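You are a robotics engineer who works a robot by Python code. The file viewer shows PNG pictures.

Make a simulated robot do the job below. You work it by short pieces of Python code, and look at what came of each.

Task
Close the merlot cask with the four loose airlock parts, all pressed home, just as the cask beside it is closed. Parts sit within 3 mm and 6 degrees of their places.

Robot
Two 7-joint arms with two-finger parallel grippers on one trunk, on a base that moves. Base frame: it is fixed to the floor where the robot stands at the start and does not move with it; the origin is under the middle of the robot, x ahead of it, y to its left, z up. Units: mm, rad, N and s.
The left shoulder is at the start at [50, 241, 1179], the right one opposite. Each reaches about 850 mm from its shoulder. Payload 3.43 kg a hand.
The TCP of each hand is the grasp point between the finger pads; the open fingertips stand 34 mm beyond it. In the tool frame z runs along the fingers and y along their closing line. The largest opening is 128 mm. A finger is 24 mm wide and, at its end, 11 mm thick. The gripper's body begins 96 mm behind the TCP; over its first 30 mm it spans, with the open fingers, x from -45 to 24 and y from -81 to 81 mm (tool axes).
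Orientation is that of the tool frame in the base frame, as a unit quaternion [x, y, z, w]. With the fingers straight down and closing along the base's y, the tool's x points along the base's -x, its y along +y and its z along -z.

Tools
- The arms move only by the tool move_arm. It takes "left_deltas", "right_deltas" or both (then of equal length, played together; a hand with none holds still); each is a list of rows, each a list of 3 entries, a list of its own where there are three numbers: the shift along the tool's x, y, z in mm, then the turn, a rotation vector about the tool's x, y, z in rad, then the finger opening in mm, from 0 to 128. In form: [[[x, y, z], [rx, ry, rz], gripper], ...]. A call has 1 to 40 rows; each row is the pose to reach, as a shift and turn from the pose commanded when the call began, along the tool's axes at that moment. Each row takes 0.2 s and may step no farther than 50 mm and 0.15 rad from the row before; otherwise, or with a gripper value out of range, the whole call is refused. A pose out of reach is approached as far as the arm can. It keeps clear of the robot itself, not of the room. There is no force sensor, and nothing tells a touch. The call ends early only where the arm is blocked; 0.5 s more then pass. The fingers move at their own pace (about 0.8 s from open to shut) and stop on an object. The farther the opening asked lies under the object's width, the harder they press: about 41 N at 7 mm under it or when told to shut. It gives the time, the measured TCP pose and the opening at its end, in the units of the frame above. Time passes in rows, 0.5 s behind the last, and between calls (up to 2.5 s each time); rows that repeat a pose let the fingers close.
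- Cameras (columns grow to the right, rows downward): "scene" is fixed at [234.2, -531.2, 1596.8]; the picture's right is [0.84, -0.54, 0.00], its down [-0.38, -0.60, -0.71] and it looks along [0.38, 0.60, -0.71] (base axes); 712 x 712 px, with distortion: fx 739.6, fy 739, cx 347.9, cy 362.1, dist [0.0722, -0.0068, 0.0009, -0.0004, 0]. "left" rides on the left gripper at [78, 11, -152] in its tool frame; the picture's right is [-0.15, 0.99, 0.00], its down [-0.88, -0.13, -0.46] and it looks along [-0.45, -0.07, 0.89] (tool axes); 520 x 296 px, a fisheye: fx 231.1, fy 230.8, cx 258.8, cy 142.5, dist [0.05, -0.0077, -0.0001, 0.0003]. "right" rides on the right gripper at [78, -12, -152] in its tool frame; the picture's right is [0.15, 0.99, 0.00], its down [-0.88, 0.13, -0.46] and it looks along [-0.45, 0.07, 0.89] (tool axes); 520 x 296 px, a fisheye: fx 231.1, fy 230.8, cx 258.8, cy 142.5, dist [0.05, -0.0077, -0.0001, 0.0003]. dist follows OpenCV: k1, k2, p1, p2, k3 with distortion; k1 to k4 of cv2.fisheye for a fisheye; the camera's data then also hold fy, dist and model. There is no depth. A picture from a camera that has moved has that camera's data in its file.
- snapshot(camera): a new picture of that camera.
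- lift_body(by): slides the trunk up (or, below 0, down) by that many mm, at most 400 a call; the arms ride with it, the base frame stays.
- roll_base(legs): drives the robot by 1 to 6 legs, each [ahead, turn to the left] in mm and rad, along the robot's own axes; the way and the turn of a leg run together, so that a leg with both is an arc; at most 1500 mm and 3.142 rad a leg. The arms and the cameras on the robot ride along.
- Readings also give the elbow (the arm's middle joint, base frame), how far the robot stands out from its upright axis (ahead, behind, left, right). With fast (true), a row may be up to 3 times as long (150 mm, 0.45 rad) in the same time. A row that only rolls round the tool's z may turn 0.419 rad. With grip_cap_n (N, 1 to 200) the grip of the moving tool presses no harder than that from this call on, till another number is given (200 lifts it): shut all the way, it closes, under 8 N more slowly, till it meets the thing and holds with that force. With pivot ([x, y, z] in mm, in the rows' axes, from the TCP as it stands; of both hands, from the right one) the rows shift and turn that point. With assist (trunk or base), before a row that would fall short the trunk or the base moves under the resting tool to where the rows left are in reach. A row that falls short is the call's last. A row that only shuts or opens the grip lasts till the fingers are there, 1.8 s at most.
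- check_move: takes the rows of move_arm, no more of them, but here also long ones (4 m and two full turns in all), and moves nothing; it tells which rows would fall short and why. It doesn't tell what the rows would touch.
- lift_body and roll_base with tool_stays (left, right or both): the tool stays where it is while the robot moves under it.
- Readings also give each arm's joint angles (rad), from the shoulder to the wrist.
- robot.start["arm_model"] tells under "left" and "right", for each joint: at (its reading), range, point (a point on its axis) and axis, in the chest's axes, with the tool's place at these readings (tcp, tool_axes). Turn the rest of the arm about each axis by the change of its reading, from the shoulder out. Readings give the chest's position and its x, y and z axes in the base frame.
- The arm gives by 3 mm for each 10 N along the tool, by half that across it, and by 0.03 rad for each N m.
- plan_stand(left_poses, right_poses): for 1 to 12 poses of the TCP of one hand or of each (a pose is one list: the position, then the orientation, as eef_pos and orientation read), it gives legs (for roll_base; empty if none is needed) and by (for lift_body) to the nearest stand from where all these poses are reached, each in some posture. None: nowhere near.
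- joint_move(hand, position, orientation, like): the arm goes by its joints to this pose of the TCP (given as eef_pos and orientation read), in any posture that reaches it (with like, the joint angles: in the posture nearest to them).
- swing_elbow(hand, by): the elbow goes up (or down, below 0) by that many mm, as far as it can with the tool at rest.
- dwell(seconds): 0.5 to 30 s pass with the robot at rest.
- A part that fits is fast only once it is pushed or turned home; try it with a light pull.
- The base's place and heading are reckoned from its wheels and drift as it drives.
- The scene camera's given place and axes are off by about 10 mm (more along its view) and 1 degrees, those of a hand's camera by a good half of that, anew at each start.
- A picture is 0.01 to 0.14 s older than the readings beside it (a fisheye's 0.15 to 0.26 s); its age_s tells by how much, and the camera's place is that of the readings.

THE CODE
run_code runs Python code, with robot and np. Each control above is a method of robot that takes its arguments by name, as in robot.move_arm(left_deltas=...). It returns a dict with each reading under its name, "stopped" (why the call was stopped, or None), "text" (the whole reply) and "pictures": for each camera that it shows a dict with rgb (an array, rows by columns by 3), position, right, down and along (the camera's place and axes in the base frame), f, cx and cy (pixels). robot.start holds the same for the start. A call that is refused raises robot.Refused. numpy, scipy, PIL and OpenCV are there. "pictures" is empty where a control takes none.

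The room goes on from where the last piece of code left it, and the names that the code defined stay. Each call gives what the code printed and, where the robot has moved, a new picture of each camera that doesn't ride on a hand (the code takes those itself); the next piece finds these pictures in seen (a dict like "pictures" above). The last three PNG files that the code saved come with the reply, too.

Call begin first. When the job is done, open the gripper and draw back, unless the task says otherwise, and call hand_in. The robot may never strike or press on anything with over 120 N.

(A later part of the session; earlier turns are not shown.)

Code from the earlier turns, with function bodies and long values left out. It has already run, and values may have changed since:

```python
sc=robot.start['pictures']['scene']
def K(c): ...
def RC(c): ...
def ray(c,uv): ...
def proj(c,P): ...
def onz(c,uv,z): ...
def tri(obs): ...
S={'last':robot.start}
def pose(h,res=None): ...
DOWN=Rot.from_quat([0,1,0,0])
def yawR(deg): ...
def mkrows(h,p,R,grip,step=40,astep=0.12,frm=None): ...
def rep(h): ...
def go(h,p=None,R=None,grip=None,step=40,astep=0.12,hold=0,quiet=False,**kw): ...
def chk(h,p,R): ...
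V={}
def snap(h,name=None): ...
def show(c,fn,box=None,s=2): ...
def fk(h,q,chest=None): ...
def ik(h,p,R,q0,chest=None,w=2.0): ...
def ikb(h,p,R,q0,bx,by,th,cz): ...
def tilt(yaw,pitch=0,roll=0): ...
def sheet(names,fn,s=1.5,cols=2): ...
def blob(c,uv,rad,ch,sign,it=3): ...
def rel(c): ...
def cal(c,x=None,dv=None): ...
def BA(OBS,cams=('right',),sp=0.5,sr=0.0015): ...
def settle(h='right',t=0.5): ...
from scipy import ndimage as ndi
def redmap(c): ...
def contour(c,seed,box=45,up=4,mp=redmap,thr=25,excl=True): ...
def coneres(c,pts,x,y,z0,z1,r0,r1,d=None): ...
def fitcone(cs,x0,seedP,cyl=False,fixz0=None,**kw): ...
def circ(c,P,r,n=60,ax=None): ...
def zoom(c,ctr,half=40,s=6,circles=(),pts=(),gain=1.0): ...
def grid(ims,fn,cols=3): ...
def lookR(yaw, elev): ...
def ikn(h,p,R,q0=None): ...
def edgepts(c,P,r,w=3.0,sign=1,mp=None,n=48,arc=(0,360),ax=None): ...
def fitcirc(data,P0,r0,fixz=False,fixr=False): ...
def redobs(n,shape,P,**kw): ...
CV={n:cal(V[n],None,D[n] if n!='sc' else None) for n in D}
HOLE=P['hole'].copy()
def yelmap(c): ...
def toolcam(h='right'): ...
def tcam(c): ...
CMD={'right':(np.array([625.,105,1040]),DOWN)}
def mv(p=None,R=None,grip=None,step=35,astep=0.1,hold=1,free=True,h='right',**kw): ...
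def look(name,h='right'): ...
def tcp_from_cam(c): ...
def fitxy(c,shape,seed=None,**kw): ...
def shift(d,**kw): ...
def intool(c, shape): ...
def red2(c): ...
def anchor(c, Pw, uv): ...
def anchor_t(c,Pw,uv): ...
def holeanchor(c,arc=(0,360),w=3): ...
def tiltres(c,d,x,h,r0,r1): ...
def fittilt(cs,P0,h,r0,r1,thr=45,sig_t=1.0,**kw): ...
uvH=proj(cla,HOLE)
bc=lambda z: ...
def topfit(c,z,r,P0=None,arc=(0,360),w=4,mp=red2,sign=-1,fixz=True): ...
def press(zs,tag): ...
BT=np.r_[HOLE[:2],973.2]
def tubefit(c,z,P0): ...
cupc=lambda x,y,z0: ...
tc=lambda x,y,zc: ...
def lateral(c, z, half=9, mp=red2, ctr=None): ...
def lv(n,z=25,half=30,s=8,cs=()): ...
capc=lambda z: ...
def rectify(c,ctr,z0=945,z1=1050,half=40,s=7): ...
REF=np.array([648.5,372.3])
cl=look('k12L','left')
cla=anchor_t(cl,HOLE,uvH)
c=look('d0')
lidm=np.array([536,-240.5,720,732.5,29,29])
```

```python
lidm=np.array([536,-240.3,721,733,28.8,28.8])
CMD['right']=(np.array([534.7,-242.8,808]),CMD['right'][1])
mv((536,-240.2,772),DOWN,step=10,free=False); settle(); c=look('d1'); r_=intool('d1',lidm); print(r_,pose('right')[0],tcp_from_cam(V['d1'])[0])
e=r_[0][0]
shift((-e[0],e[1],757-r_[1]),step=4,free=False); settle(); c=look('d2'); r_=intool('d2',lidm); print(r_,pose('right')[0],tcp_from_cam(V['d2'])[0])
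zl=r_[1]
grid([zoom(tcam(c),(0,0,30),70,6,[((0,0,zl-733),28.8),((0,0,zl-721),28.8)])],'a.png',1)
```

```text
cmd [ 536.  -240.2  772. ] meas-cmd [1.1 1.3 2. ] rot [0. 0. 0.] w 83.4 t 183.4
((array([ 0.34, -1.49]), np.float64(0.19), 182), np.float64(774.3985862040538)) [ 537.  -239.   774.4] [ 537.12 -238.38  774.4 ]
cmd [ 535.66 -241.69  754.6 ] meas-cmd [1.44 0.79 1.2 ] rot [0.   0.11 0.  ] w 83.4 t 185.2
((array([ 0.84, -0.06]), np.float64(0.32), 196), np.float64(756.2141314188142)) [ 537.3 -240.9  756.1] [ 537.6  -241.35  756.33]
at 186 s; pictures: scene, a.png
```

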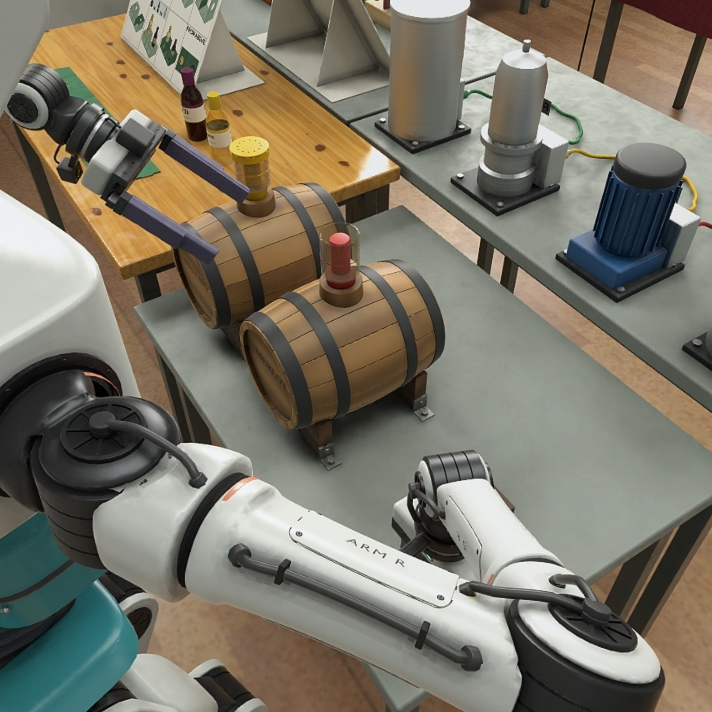

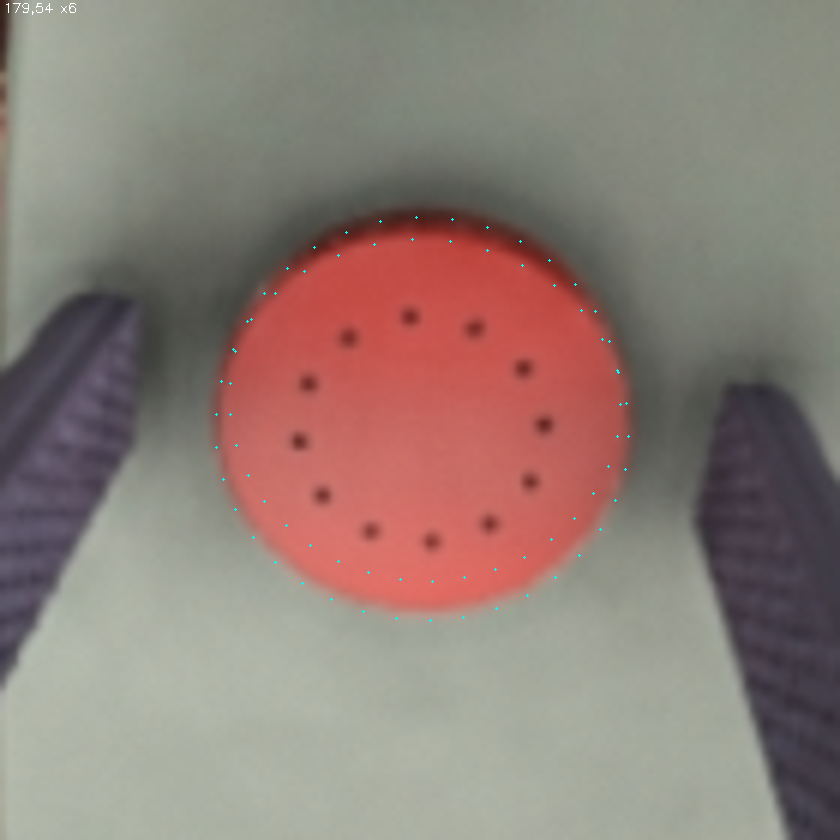

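```python
shift((-0.6,0,1.2),free=False); settle(); z1=pose('right')[0][2]
mv(grip=45,hold=0,free=False,grip_cap_n=30); settle(); c=look('d3'); r3=intool('d3',lidm); print(r3,S['last']['right_gripper_width'],z1)
zl=r3[1]
shift((0,0,40),step=10,free=False); settle(); c=look('d4')
shl=[0,0,zl-721,zl-733,28.8,28.8]
print(fitxy(tcam(c),shl),S['last']['right_gripper_width'])
def lidholes(c,zt,xy=(0,0)):
    # centre and radius of the lid's ring of vent holes on the plane z=zt
    a=c['rgb'][...,0].astype(float); dog=ndi.gaussian_filter(a,0.8)-ndi.gaussian_filter(a,2.5)
    mn=(dog==ndi.minimum_filter(dog,5))&(dog<-6); vv,uu=np.nonzero(mn); pts=[]
    W=onz(c,np.c_[uu,vv].astype(float),zt); rr=np.hypot(W[:,0]-xy[0],W[:,1]-xy[1])
    for u,v in zip(uu[(rr>12)&(rr<22)],vv[(rr>12)&(rr<22)]): pts.append(blob(c,(u,v),2.6,0,-1))
    W=onz(c,np.array(pts),zt); ctr=W.mean(0)
    return ctr,np.linalg.norm(W-ctr,axis=1).mean().round(2),len(pts),np.array(pts)
for n in ('d3','d4'): print(lidholes(tcam(V[n]),zl-733)[:3])
grid([zoom(tcam(V[n]),(0,0,30),55,6,[((0,0,shl[2]),28.8),((0,0,shl[3]),28.8)]) for n in ('d3','d4')],'a.png',2)
```

```text
cmd [ 535.06 -241.69  755.8 ] meas-cmd [ 1.44 -0.01  2.2 ] rot [0.11 0.   0.  ] w 83.4 t 186.2
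cmd [ 535.06 -241.69  755.8 ] meas-cmd [1.44 0.19 2.1 ] rot [0.11 0.   0.  ] w 56.2 t 188.6
((array([0.25, 0.09]), np.float64(0.3), 145), np.float64(757.6036767545597)) 56.2 758.0
cmd [ 535.06 -241.69  795.8 ] meas-cmd [0.14 2.19 1.4 ] rot [0. 0. 0.] w 56.2 t 190.3
(array([0.61, 0.08]), np.float64(0.1), 148) 56.2
(array([ 0.6 ,  0.01, 24.6 ]), np.float64(17.03), 12)
(array([ 0.59,  0.01, 24.6 ]), np.float64(17.01), 12)
at 191 s; pictures: scene, a.png
```

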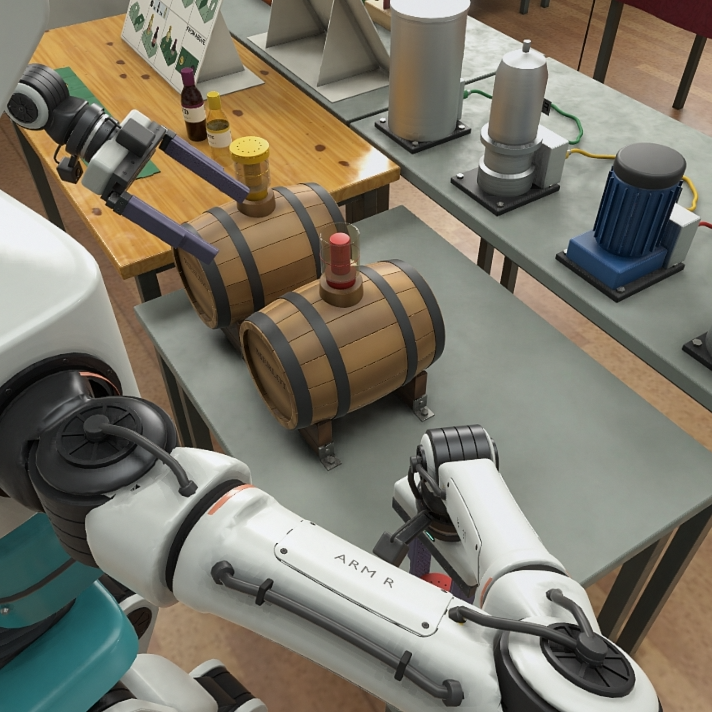

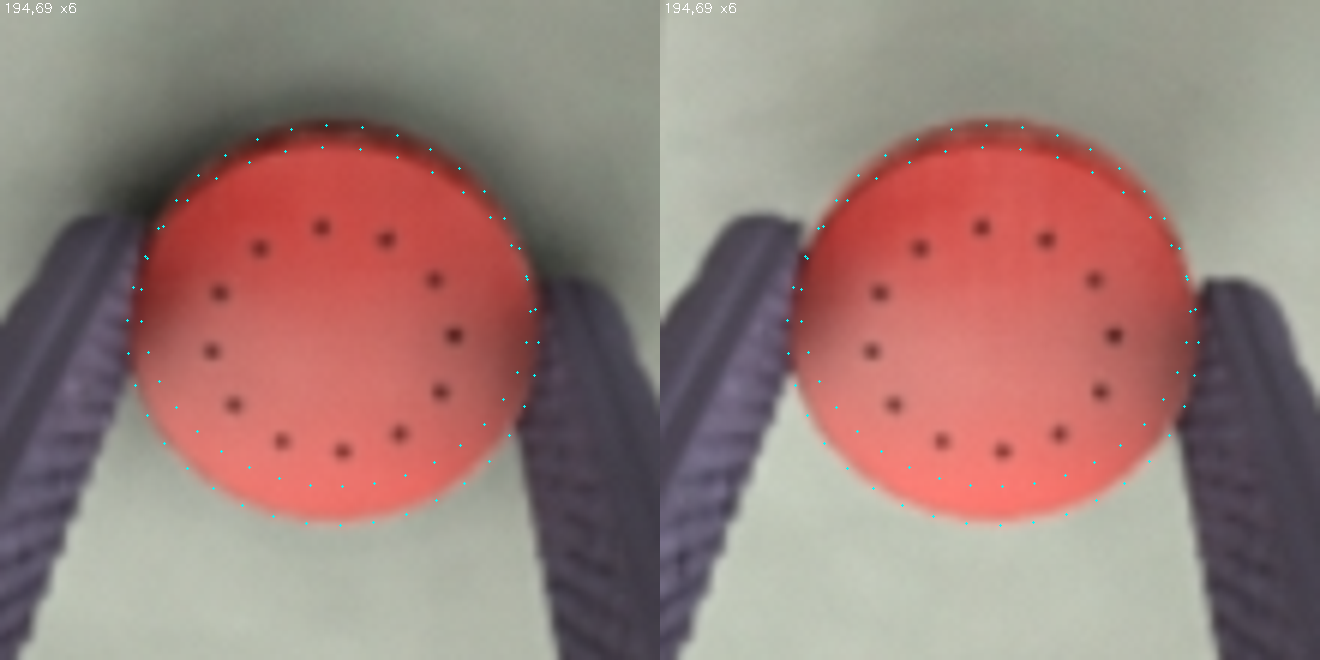

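```python
mv((570,-220,1110),DOWN,step=25)
mv((642,120.7,1110),DOWN,step=25)
mv((642,120.7,1079),DOWN,step=8); settle()
def lidcheck(n):
    c=look(n); cl=look(n+'L','left'); cla=anchor_t(cl,HOLE,uvH)
    z_=0.5*(V[n]['tp'][2]+tcp_from_cam(V[n])[0][2]); t=tcam(c)
    print(V[n]['tp'],tcp_from_cam(V[n])[0],S['last']['right_gripper_width'],lidholes(t,zl-733)[:3])
    print('lid lat',[lateral(cla,z_-k,36)[:2] for k in (33,30,27)],'bung',lateral(cla,968,27)[:2],'cap',lateral(cla,1010,19)[:2])
    grid([rectify(cla,HOLE[:2],960,1060,45),zoom(t,(0,0,55),50,7,[((0.6,0,z_-957.2),29),((0.6,0,z_-973.2),25.3),((0.6,0,z_-1001.2),25.3)])[:700,:630]],'a.png',2)
    return c,cla
c,cla=lidcheck('d5')
```

```text
cmd [ 570. -220. 1110.] meas-cmd [2.4 1.6 4.1] rot [0. 0. 0.] w 56.2 t 193.8
cmd [ 642.   120.7 1110. ] meas-cmd [0.7 1.1 0.9] rot [0.11 0.   0.  ] w 56.2 t 197.2
cmd [ 642.   120.7 1079. ] meas-cmd [0.5 0.6 0. ] rot [0.11 0.   0.  ] w 56.2 t 198.6
[ 642.4  121.4 1079.4] [ 641.65  122.08 1079.38] 56.2 (array([ 0.57, -0.01, 24.6 ]), np.float64(17.0), 12)
lid lat [(np.float64(-7.02), np.float64(37.8)), (np.float64(-7.74), np.float64(37.8)), (np.float64(-7.92), np.float64(38.9))] bung (np.float64(1.21), np.float64(40.8)) cap (np.float64(1.04), np.float64(23.4))
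at 199 s; pictures: scene, a.png
```

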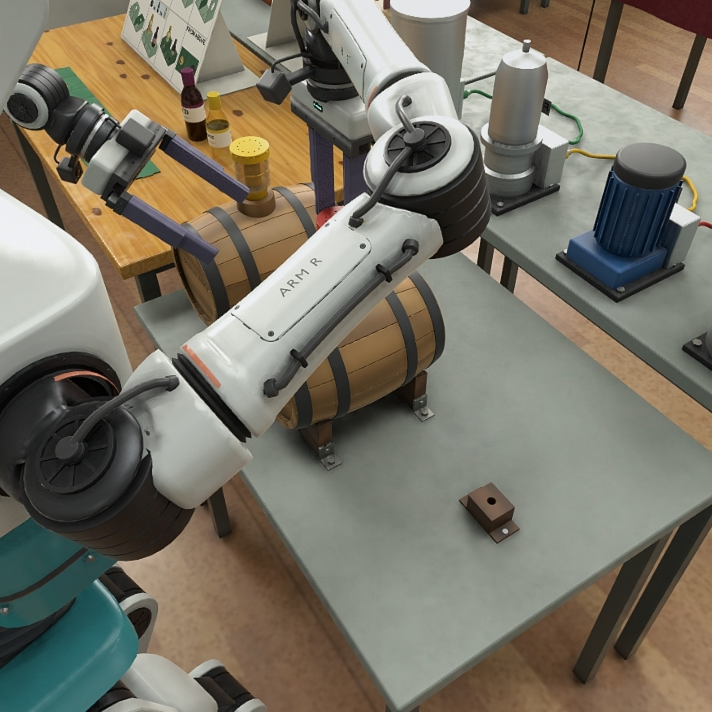

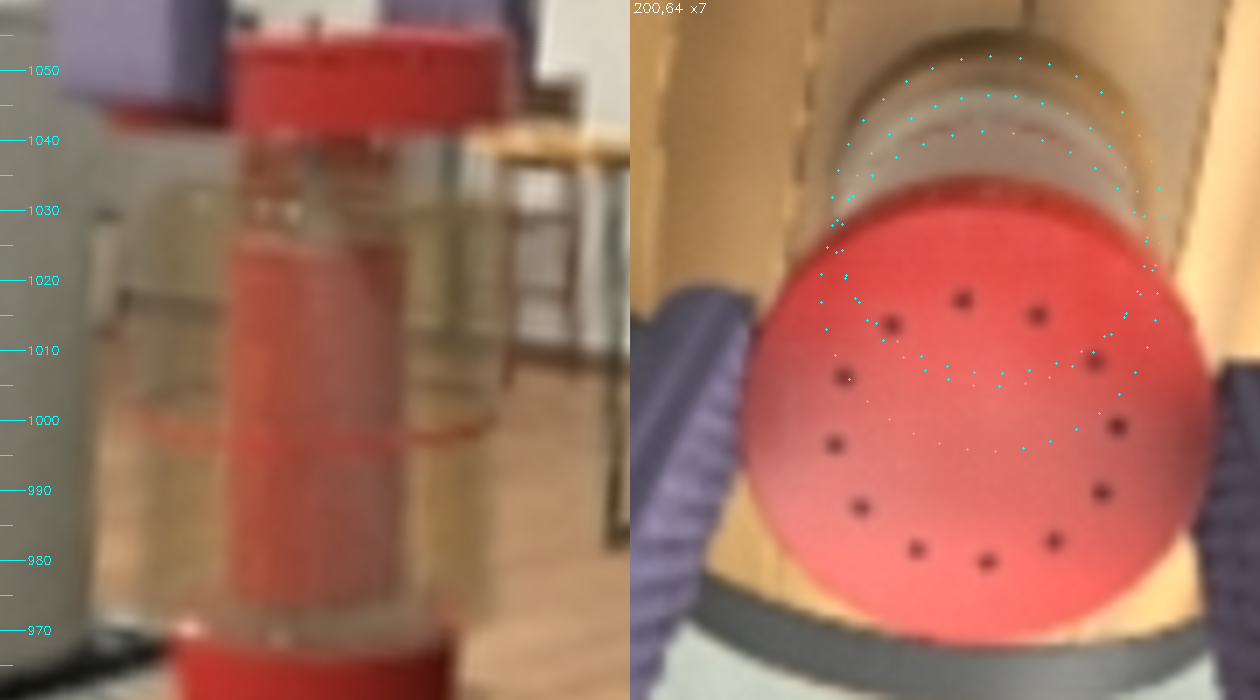

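```python
shift((0,-1.0,-7.5),step=3,free=False); settle()
c,cla=lidcheck('d6')
```

```text
cmd [ 642.15  119.88 1071.5 ] meas-cmd [ 0.15  0.42 -0.3 ] rot [-0.03  0.    0.  ] w 56.2 t 200.0
[ 642.2  120.4 1071.4] [ 643.34  120.18 1071.6 ] 56.2 (array([ 0.56, -0.01, 24.6 ]), np.float64(17.0), 12)
lid lat [(np.float64(-7.2), np.float64(37.4)), (np.float64(-8.1), np.float64(37.1)), (np.float64(-8.64), np.float64(36.7))] bung (np.float64(1.21), np.float64(40.8)) cap (np.float64(1.43), np.float64(22.6))
at 201 s; pictures: scene, a.png
```

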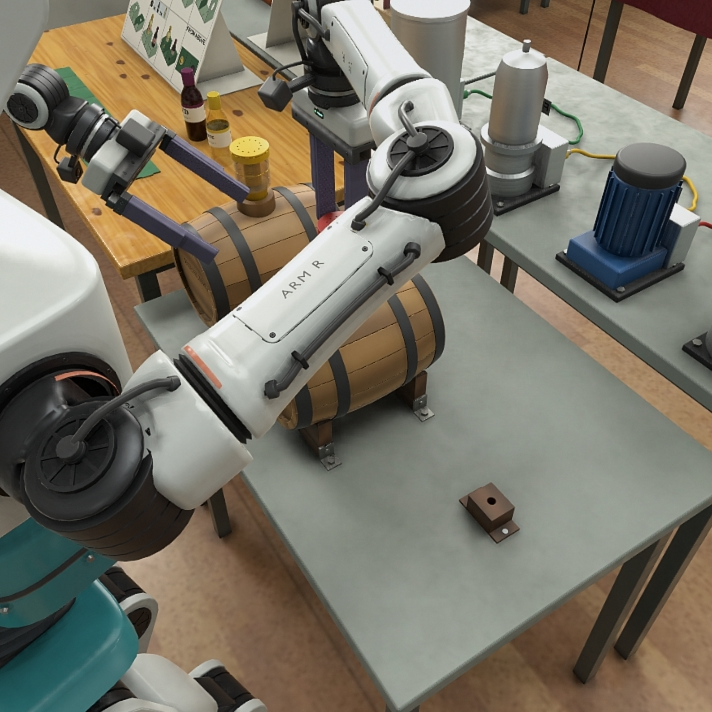

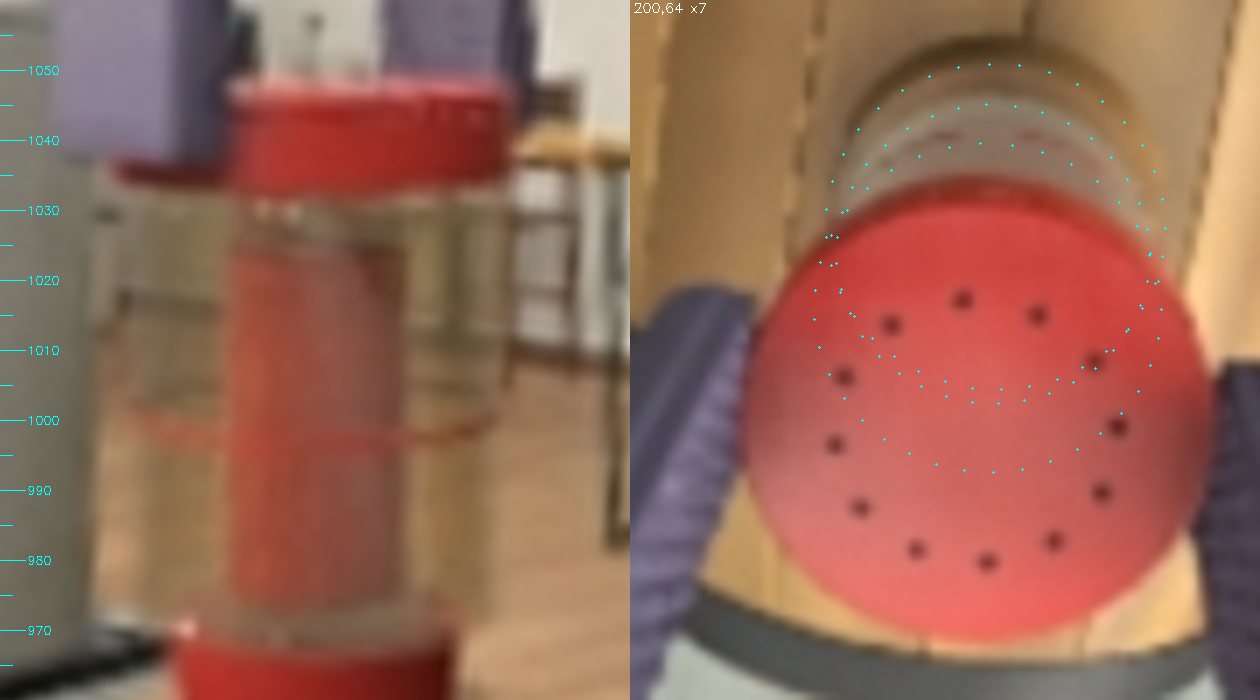

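```python
shift((-0.6,0,-2),step=2,free=False)
press([1066,1062.5,1059],'dp')
for i in range(3): print(lidholes(tcam(V[f'dp{i}']),zl-733)[:3])
grid([rectify(anchor_t(cal(V[f'dp{i}L']),HOLE,uvH),HOLE[:2],990,1060,40) for i in range(3)],'a.png',3)
```

```text
cmd [ 641.55  119.88 1069.5 ] meas-cmd [-0.55 -0.38  1.1 ] rot [-0.03  0.    0.  ] w 56.2 t 201.2
cmd [ 641.55  119.88 1066.  ] meas-cmd [-0.55  1.12  0.2 ] rot [0.08 0.   0.  ] w 56.2 t 201.9
   z 1066.2 1066.9 force~ 2
cmd [ 641.55  119.88 1062.5 ] meas-cmd [-0.75  0.72 -0.2 ] rot [-0.03  0.    0.  ] w 56.2 t 202.6
   z 1062.3 1062.0 force~ -1
cmd [ 641.55  119.88 1059.  ] meas-cmd [-1.05  0.92  2.2 ] rot [0.19 0.   0.  ] w 56.2 t 203.3
   z 1061.2 1060.8 force~ 7
(array([ 0.57, -0.02, 24.6 ]), np.float64(17.0), 12)
(array([ 0.57, -0.  , 24.6 ]), np.float64(17.0), 12)
(array([ 0.57, -0.01, 24.6 ]), np.float64(17.0), 12)
at 203 s; pictures: scene, a.png
```

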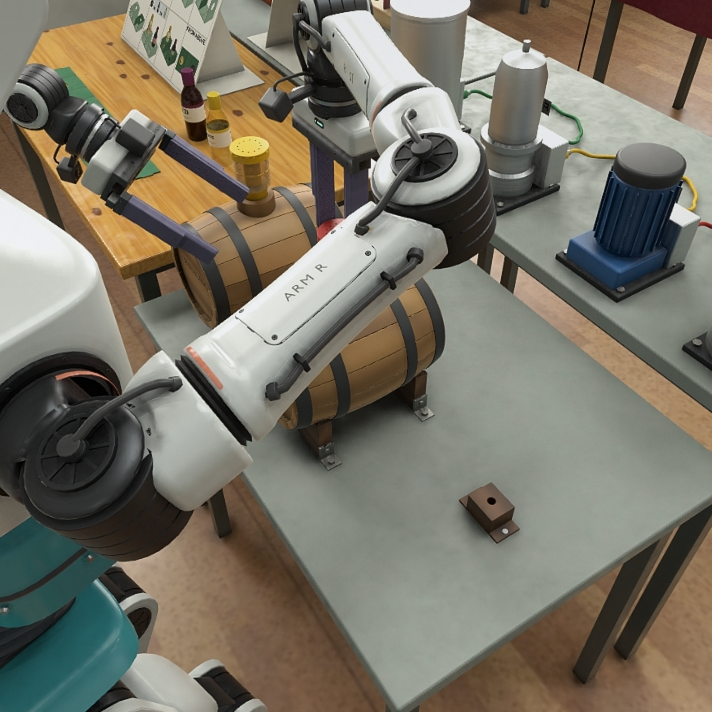

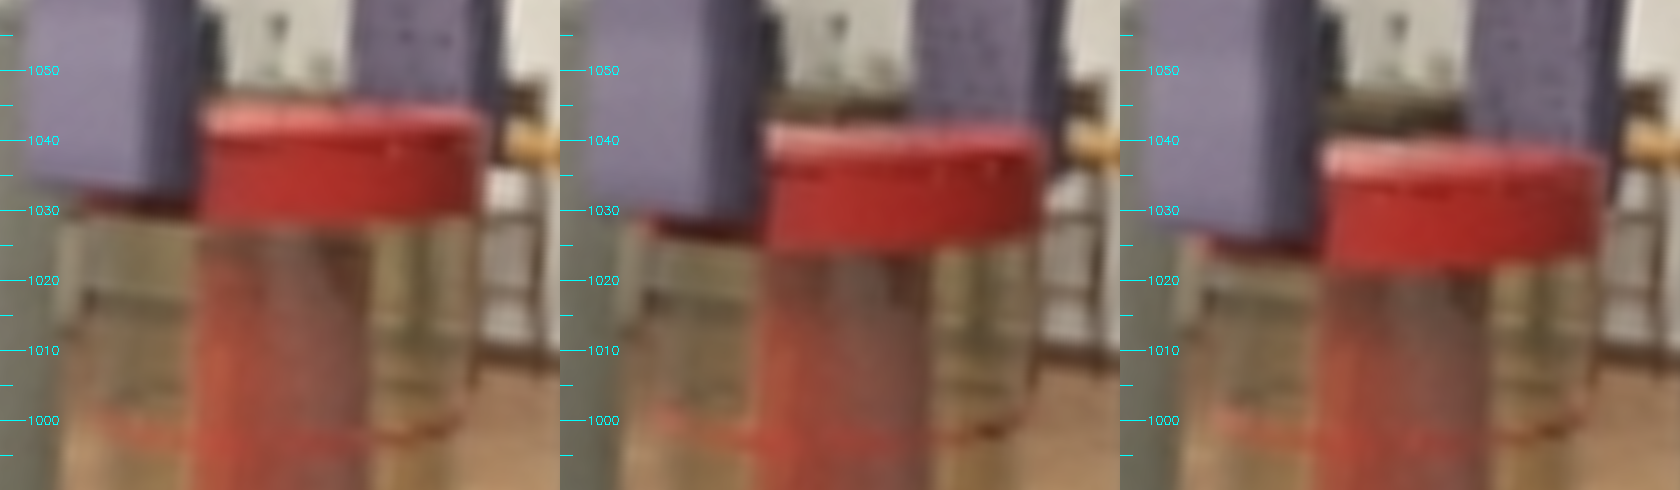

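```python
press([1056,1053,1050.5],'dq')
for i in range(3): print(lidholes(tcam(V[f'dq{i}']),zl-733)[:3])
grid([rectify(anchor_t(cal(V[f'dq{i}L']),HOLE,uvH),HOLE[:2],990,1060,40) for i in range(3)],'a.png',3)
```

```text
cmd [ 641.55  119.88 1056.  ] meas-cmd [0.05 1.12 3.4 ] rot [ 0.08 -0.11 -0.  ] w 56.2 t 204.0
   z 1059.4 1059.1 force~ 11
cmd [ 641.55  119.88 1053.  ] meas-cmd [0.15 1.02 6.3 ] rot [ 0.19 -0.11 -0.  ] w 56.2 t 204.7
   z 1059.3 1059.1 force~ 21
cmd [ 641.55  119.88 1050.5 ] meas-cmd [-0.05  1.22  8.8 ] rot [ 0.19 -0.11 -0.  ] w 56.2 t 205.5
   z 1059.3 1059.0 force~ 29
(array([ 0.56, -0.02, 24.6 ]), np.float64(17.01), 12)
(array([ 0.56, -0.02, 24.6 ]), np.float64(17.0), 12)
(array([ 0.58, -0.03, 24.6 ]), np.float64(17.0), 12)
at 206 s; pictures: scene, a.png
```

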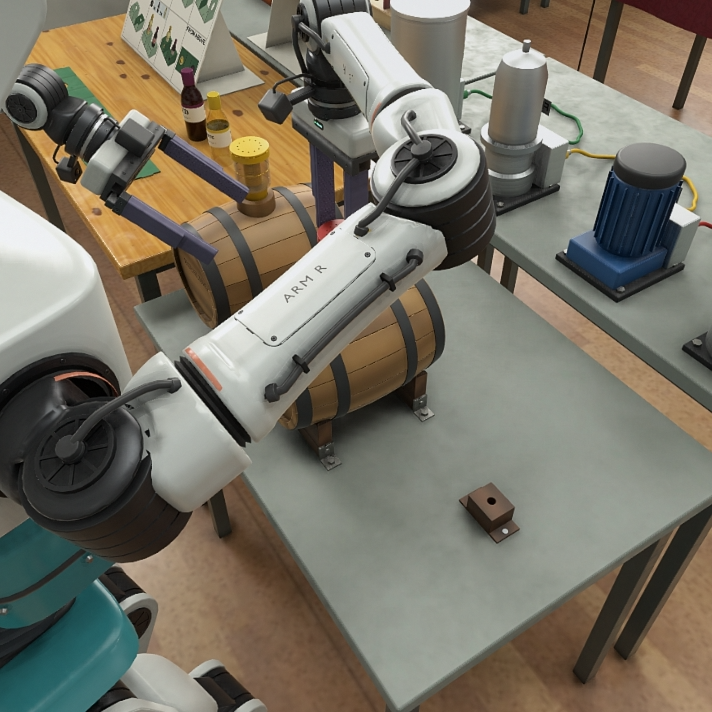

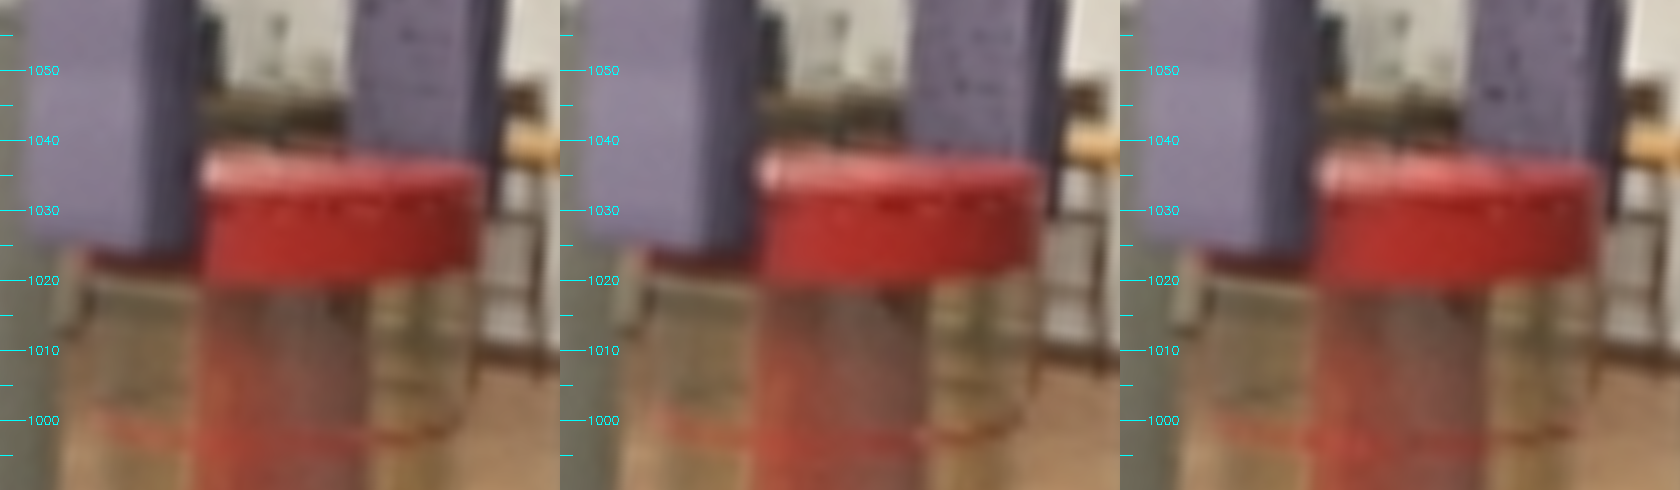

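```python
press([1059,1060.4,1052,1058.8],'dr')
mv(grip=90,hold=0,free=False,grip_cap_n=200)
shift((0,0,45),step=10,free=False); settle()
c=look('e0'); cl=look('e0L','left'); cla=anchor_t(cl,HOLE,uvH)
print(lidholes(c,1034.6,HOLE[:2])[:3])
grid([rectify(cla,HOLE[:2]),rectify(CV['l6'],REF),rectify(cla,REF)],'a.png',3)
show(c,'b.png')
```

```text
cmd [ 641.55  119.88 1059.  ] meas-cmd [0.15 1.62 0.5 ] rot [-0.03  0.    0.  ] w 56.2 t 206.8
   z 1059.5 1058.9 force~ 1
cmd [ 641.55  119.88 1060.4 ] meas-cmd [ 0.45  1.52 -0.9 ] rot [-0.03  0.11  0.  ] w 56.2 t 207.3
   z 1059.5 1060.1 force~ -2
cmd [ 641.55  119.88 1052.  ] meas-cmd [-0.25  1.42  7.5 ] rot [ 0.31 -0.34 -0.  ] w 56.2 t 208.6
   z 1059.5 1058.5 force~ 23
cmd [ 641.55  119.88 1058.8 ] meas-cmd [0.35 1.42 0.7 ] rot [0.08 0.23 0.  ] w 56.2 t 209.7
   z 1059.5 1059.6 force~ 3
cmd [ 641.55  119.88 1058.8 ] meas-cmd [-0.25 -0.78 -1.3 ] rot [-0.38  0.46  0.11] w 90.1 t 210.7
cmd [ 641.55  119.88 1103.8 ] meas-cmd [ 0.45 -0.78  0.9 ] rot [-0.38  0.46  0.11] w 90.1 t 212.0
(array([ 642.68,  120.76, 1034.6 ]), np.float64(17.14), 12)
at 213 s; pictures: scene, a.png, b.png
```

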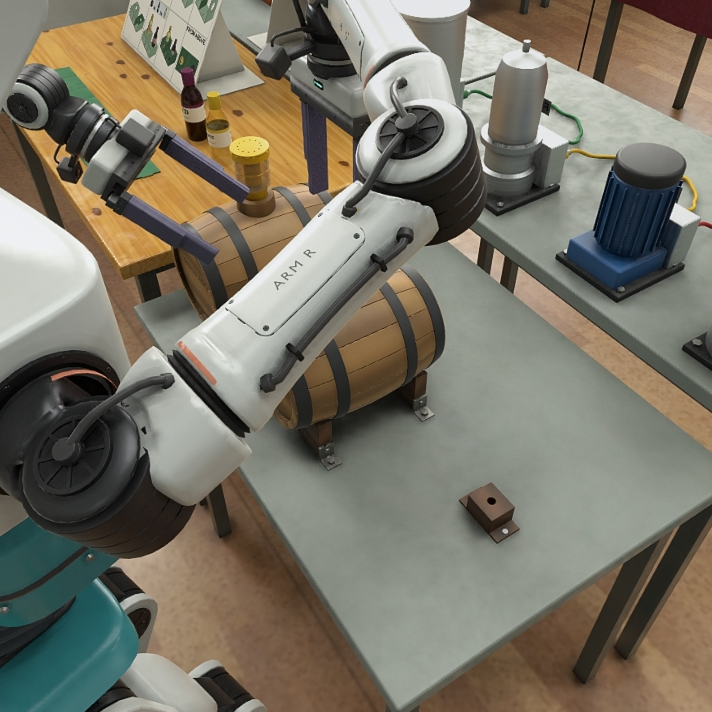

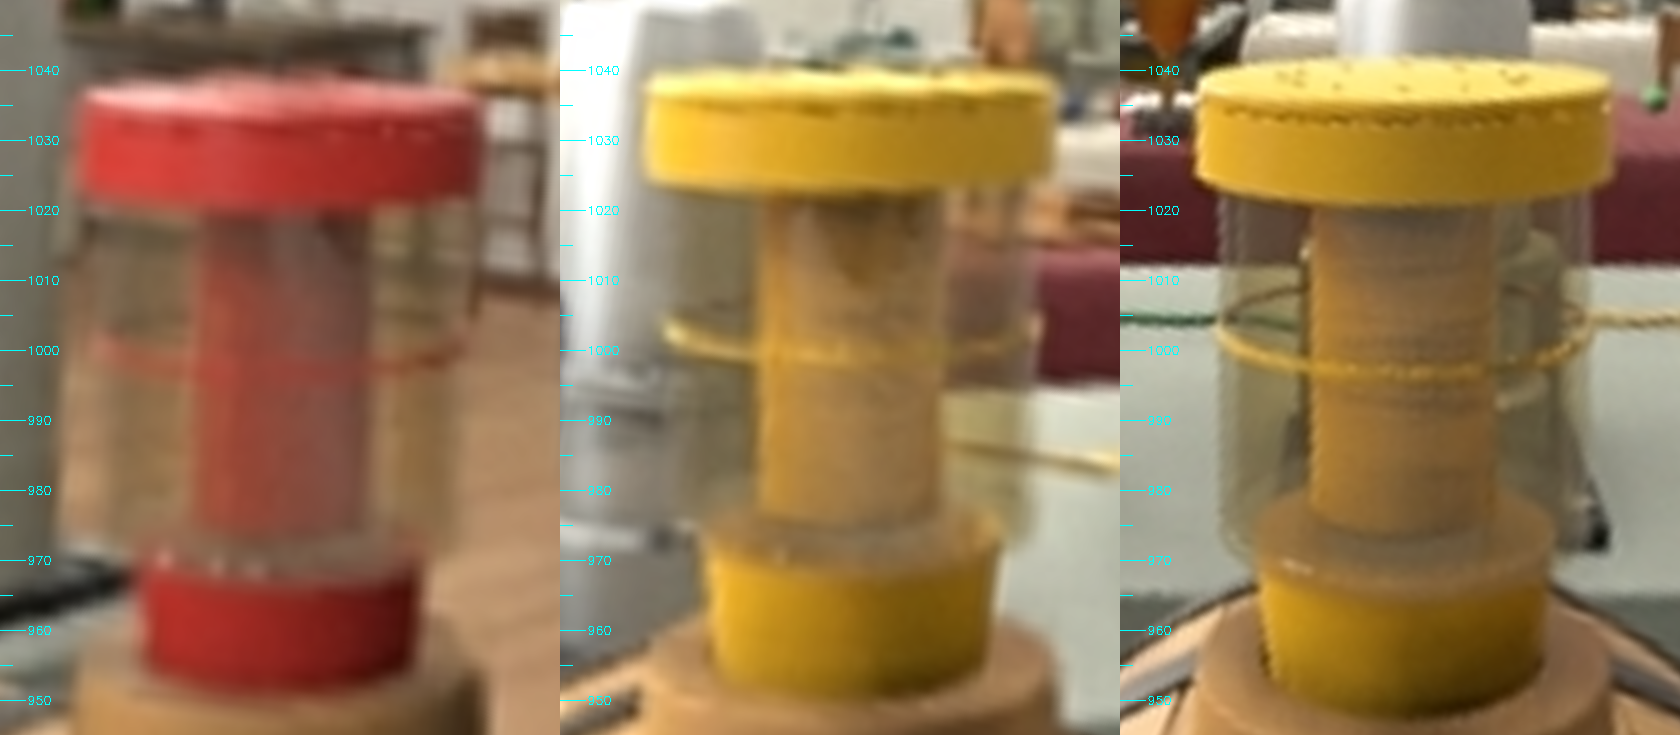

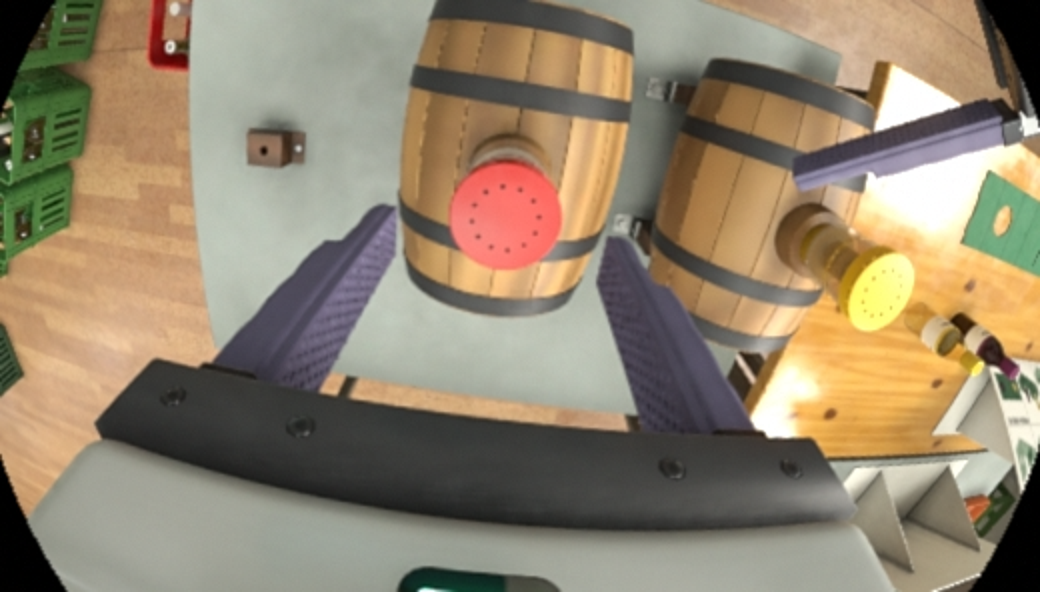

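```python
mv((641,100,1150),DOWN,grip=128)
mv((600,-120,1100),DOWN,step=30)
mv((600,-130,1030),tilt(30,-10),step=30); settle(); c=look('e1')
mv((520,-250,1080),DOWN,step=30)
go('left',(490,290,1130),lookR(-40,45),hold=1)
settle(t=2.0)
s=cal(snap('scene','fin'))
grid([rectify(c,HOLE[:2]),rectify(s,HOLE[:2],930,1070,40,6)[:735] if False else rectify(s,HOLE[:2]),rectify(s,REF)],'a.png',3)
d=np.abs(s['rgb'].astype(int)-sc['rgb'].astype(int)).sum(2)
show(np.hstack([sc['rgb'],s['rgb']]),'b.png',s=1)
print(S['last']['text'])
```

```text
cmd [ 641.  100. 1150.] meas-cmd [-0.7  1.2  1.7] rot [-0.11  0.23 -0.11] w 127.9 t 213.3
cmd [ 600. -120. 1100.] meas-cmd [2.  0.1 0.2] rot [-0.11  0.23  0.11] w 127.9 t 215.6
cmd [ 600. -130. 1030.] meas-cmd [-0.7  0.3 -0.2] rot [-0.2  -0.03  0.23] w 127.9 t 217.2
cmd [ 520. -250. 1080.] meas-cmd [1.2 2.4 0.4] rot [-0.11 -0.11  0.  ] w 127.9 t 219.6
left t 220.6 pos [ 488.   288.7 1127.7] rot err to down(deg) [-16.07 -42.68 -38.37] w 128.1 stopped None
time: 222.6
left_eef_pos: [488.1, 288.8, 1127.6]
left_orientation: [0.319, 0.867, -0.134, 0.358]
left_gripper_width: 128.1
left_joint angles: [2.086, 1.309, -1.676, 2.253, 1.934, -1.004, -0.007]
left_elbow: [128.1, 571.0, 1222.4]
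right_eef_pos: [519.1, -248.5, 1080.4]
right_orientation: [0.0, 1.0, -0.001, 0.001]
right_gripper_width: 127.9
right_joint angles: [2.03, 1.489, -1.506, 2.232, -1.203, 1.951, -2.051]
right_elbow: [377.5, -483.1, 1197.0]
trunk travel left (down, up): [-347.0, 55.0]
robot x, y, heading: [139.5, 18.1, 0.275]
stands out: [489.0, 280.0, 598.0, 611.0]
chest position: [139.6, 19.2, 1175.9]
chest axes: [[0.9624, 0.2716, 0.0], [-0.2716, 0.9624, 0.0], [0.0, 0.0, 1.0]]
at 223 s; pictures: scene, a.png, b.png
```

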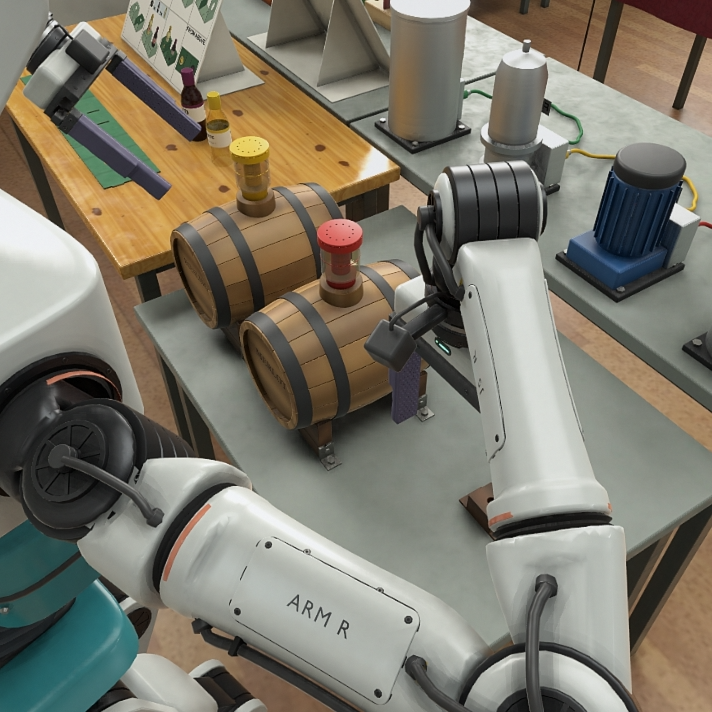

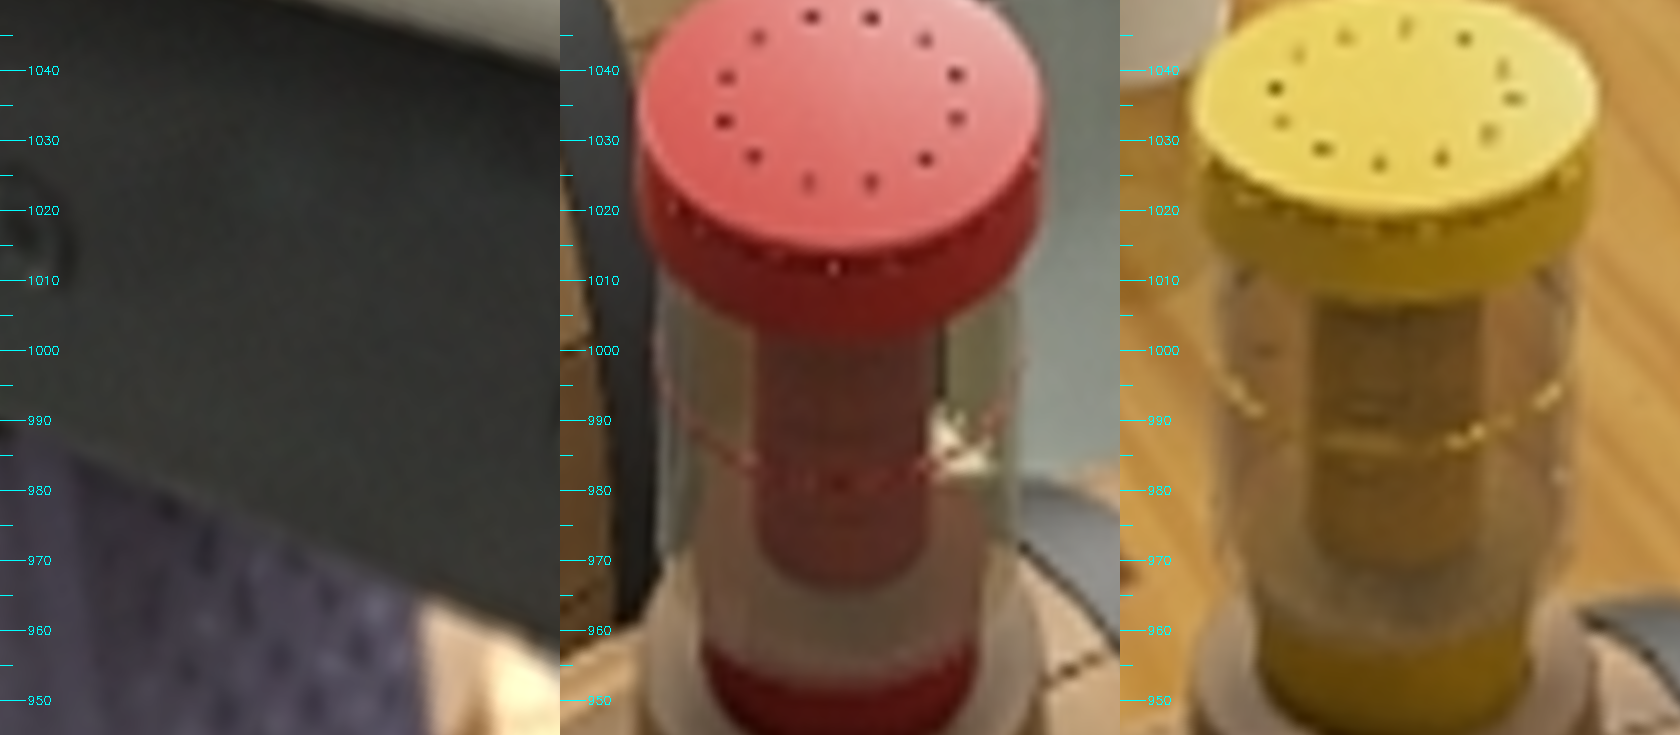

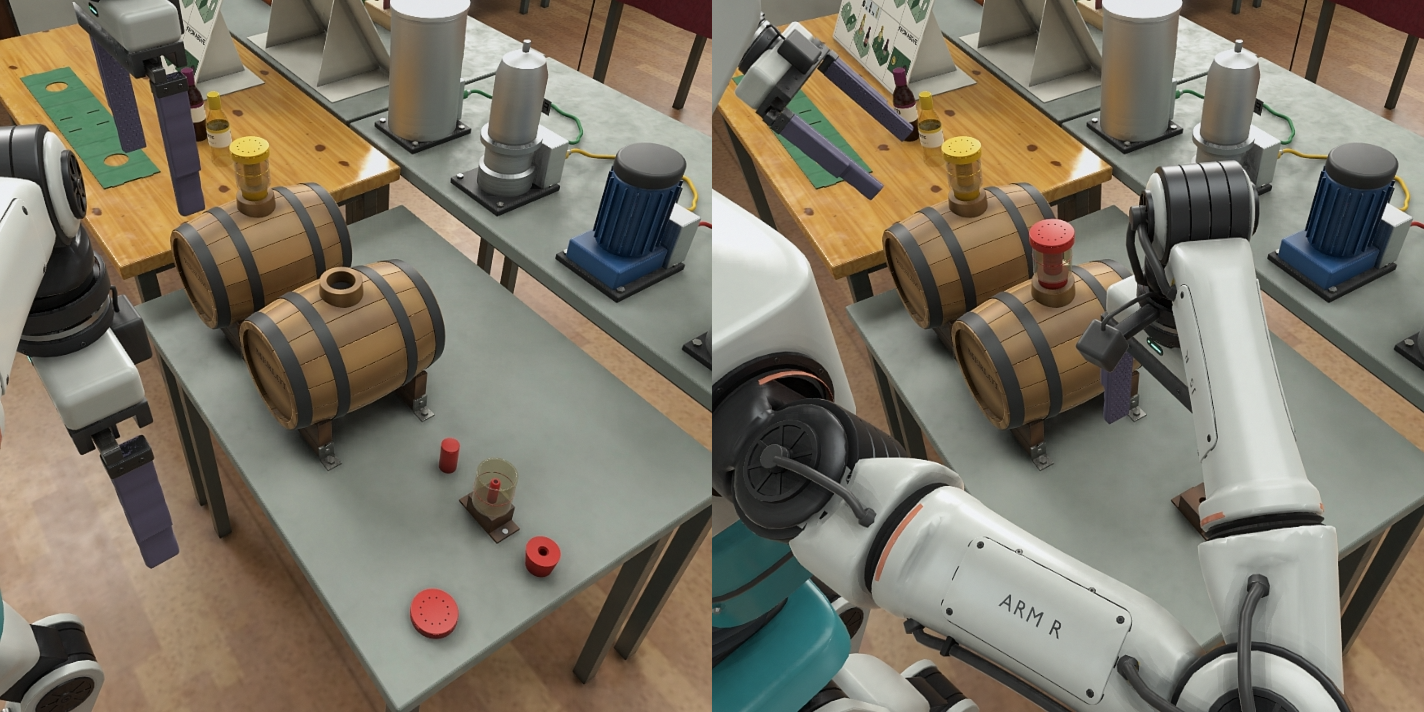

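Request:
hand_in()

```text
Handed in.
```

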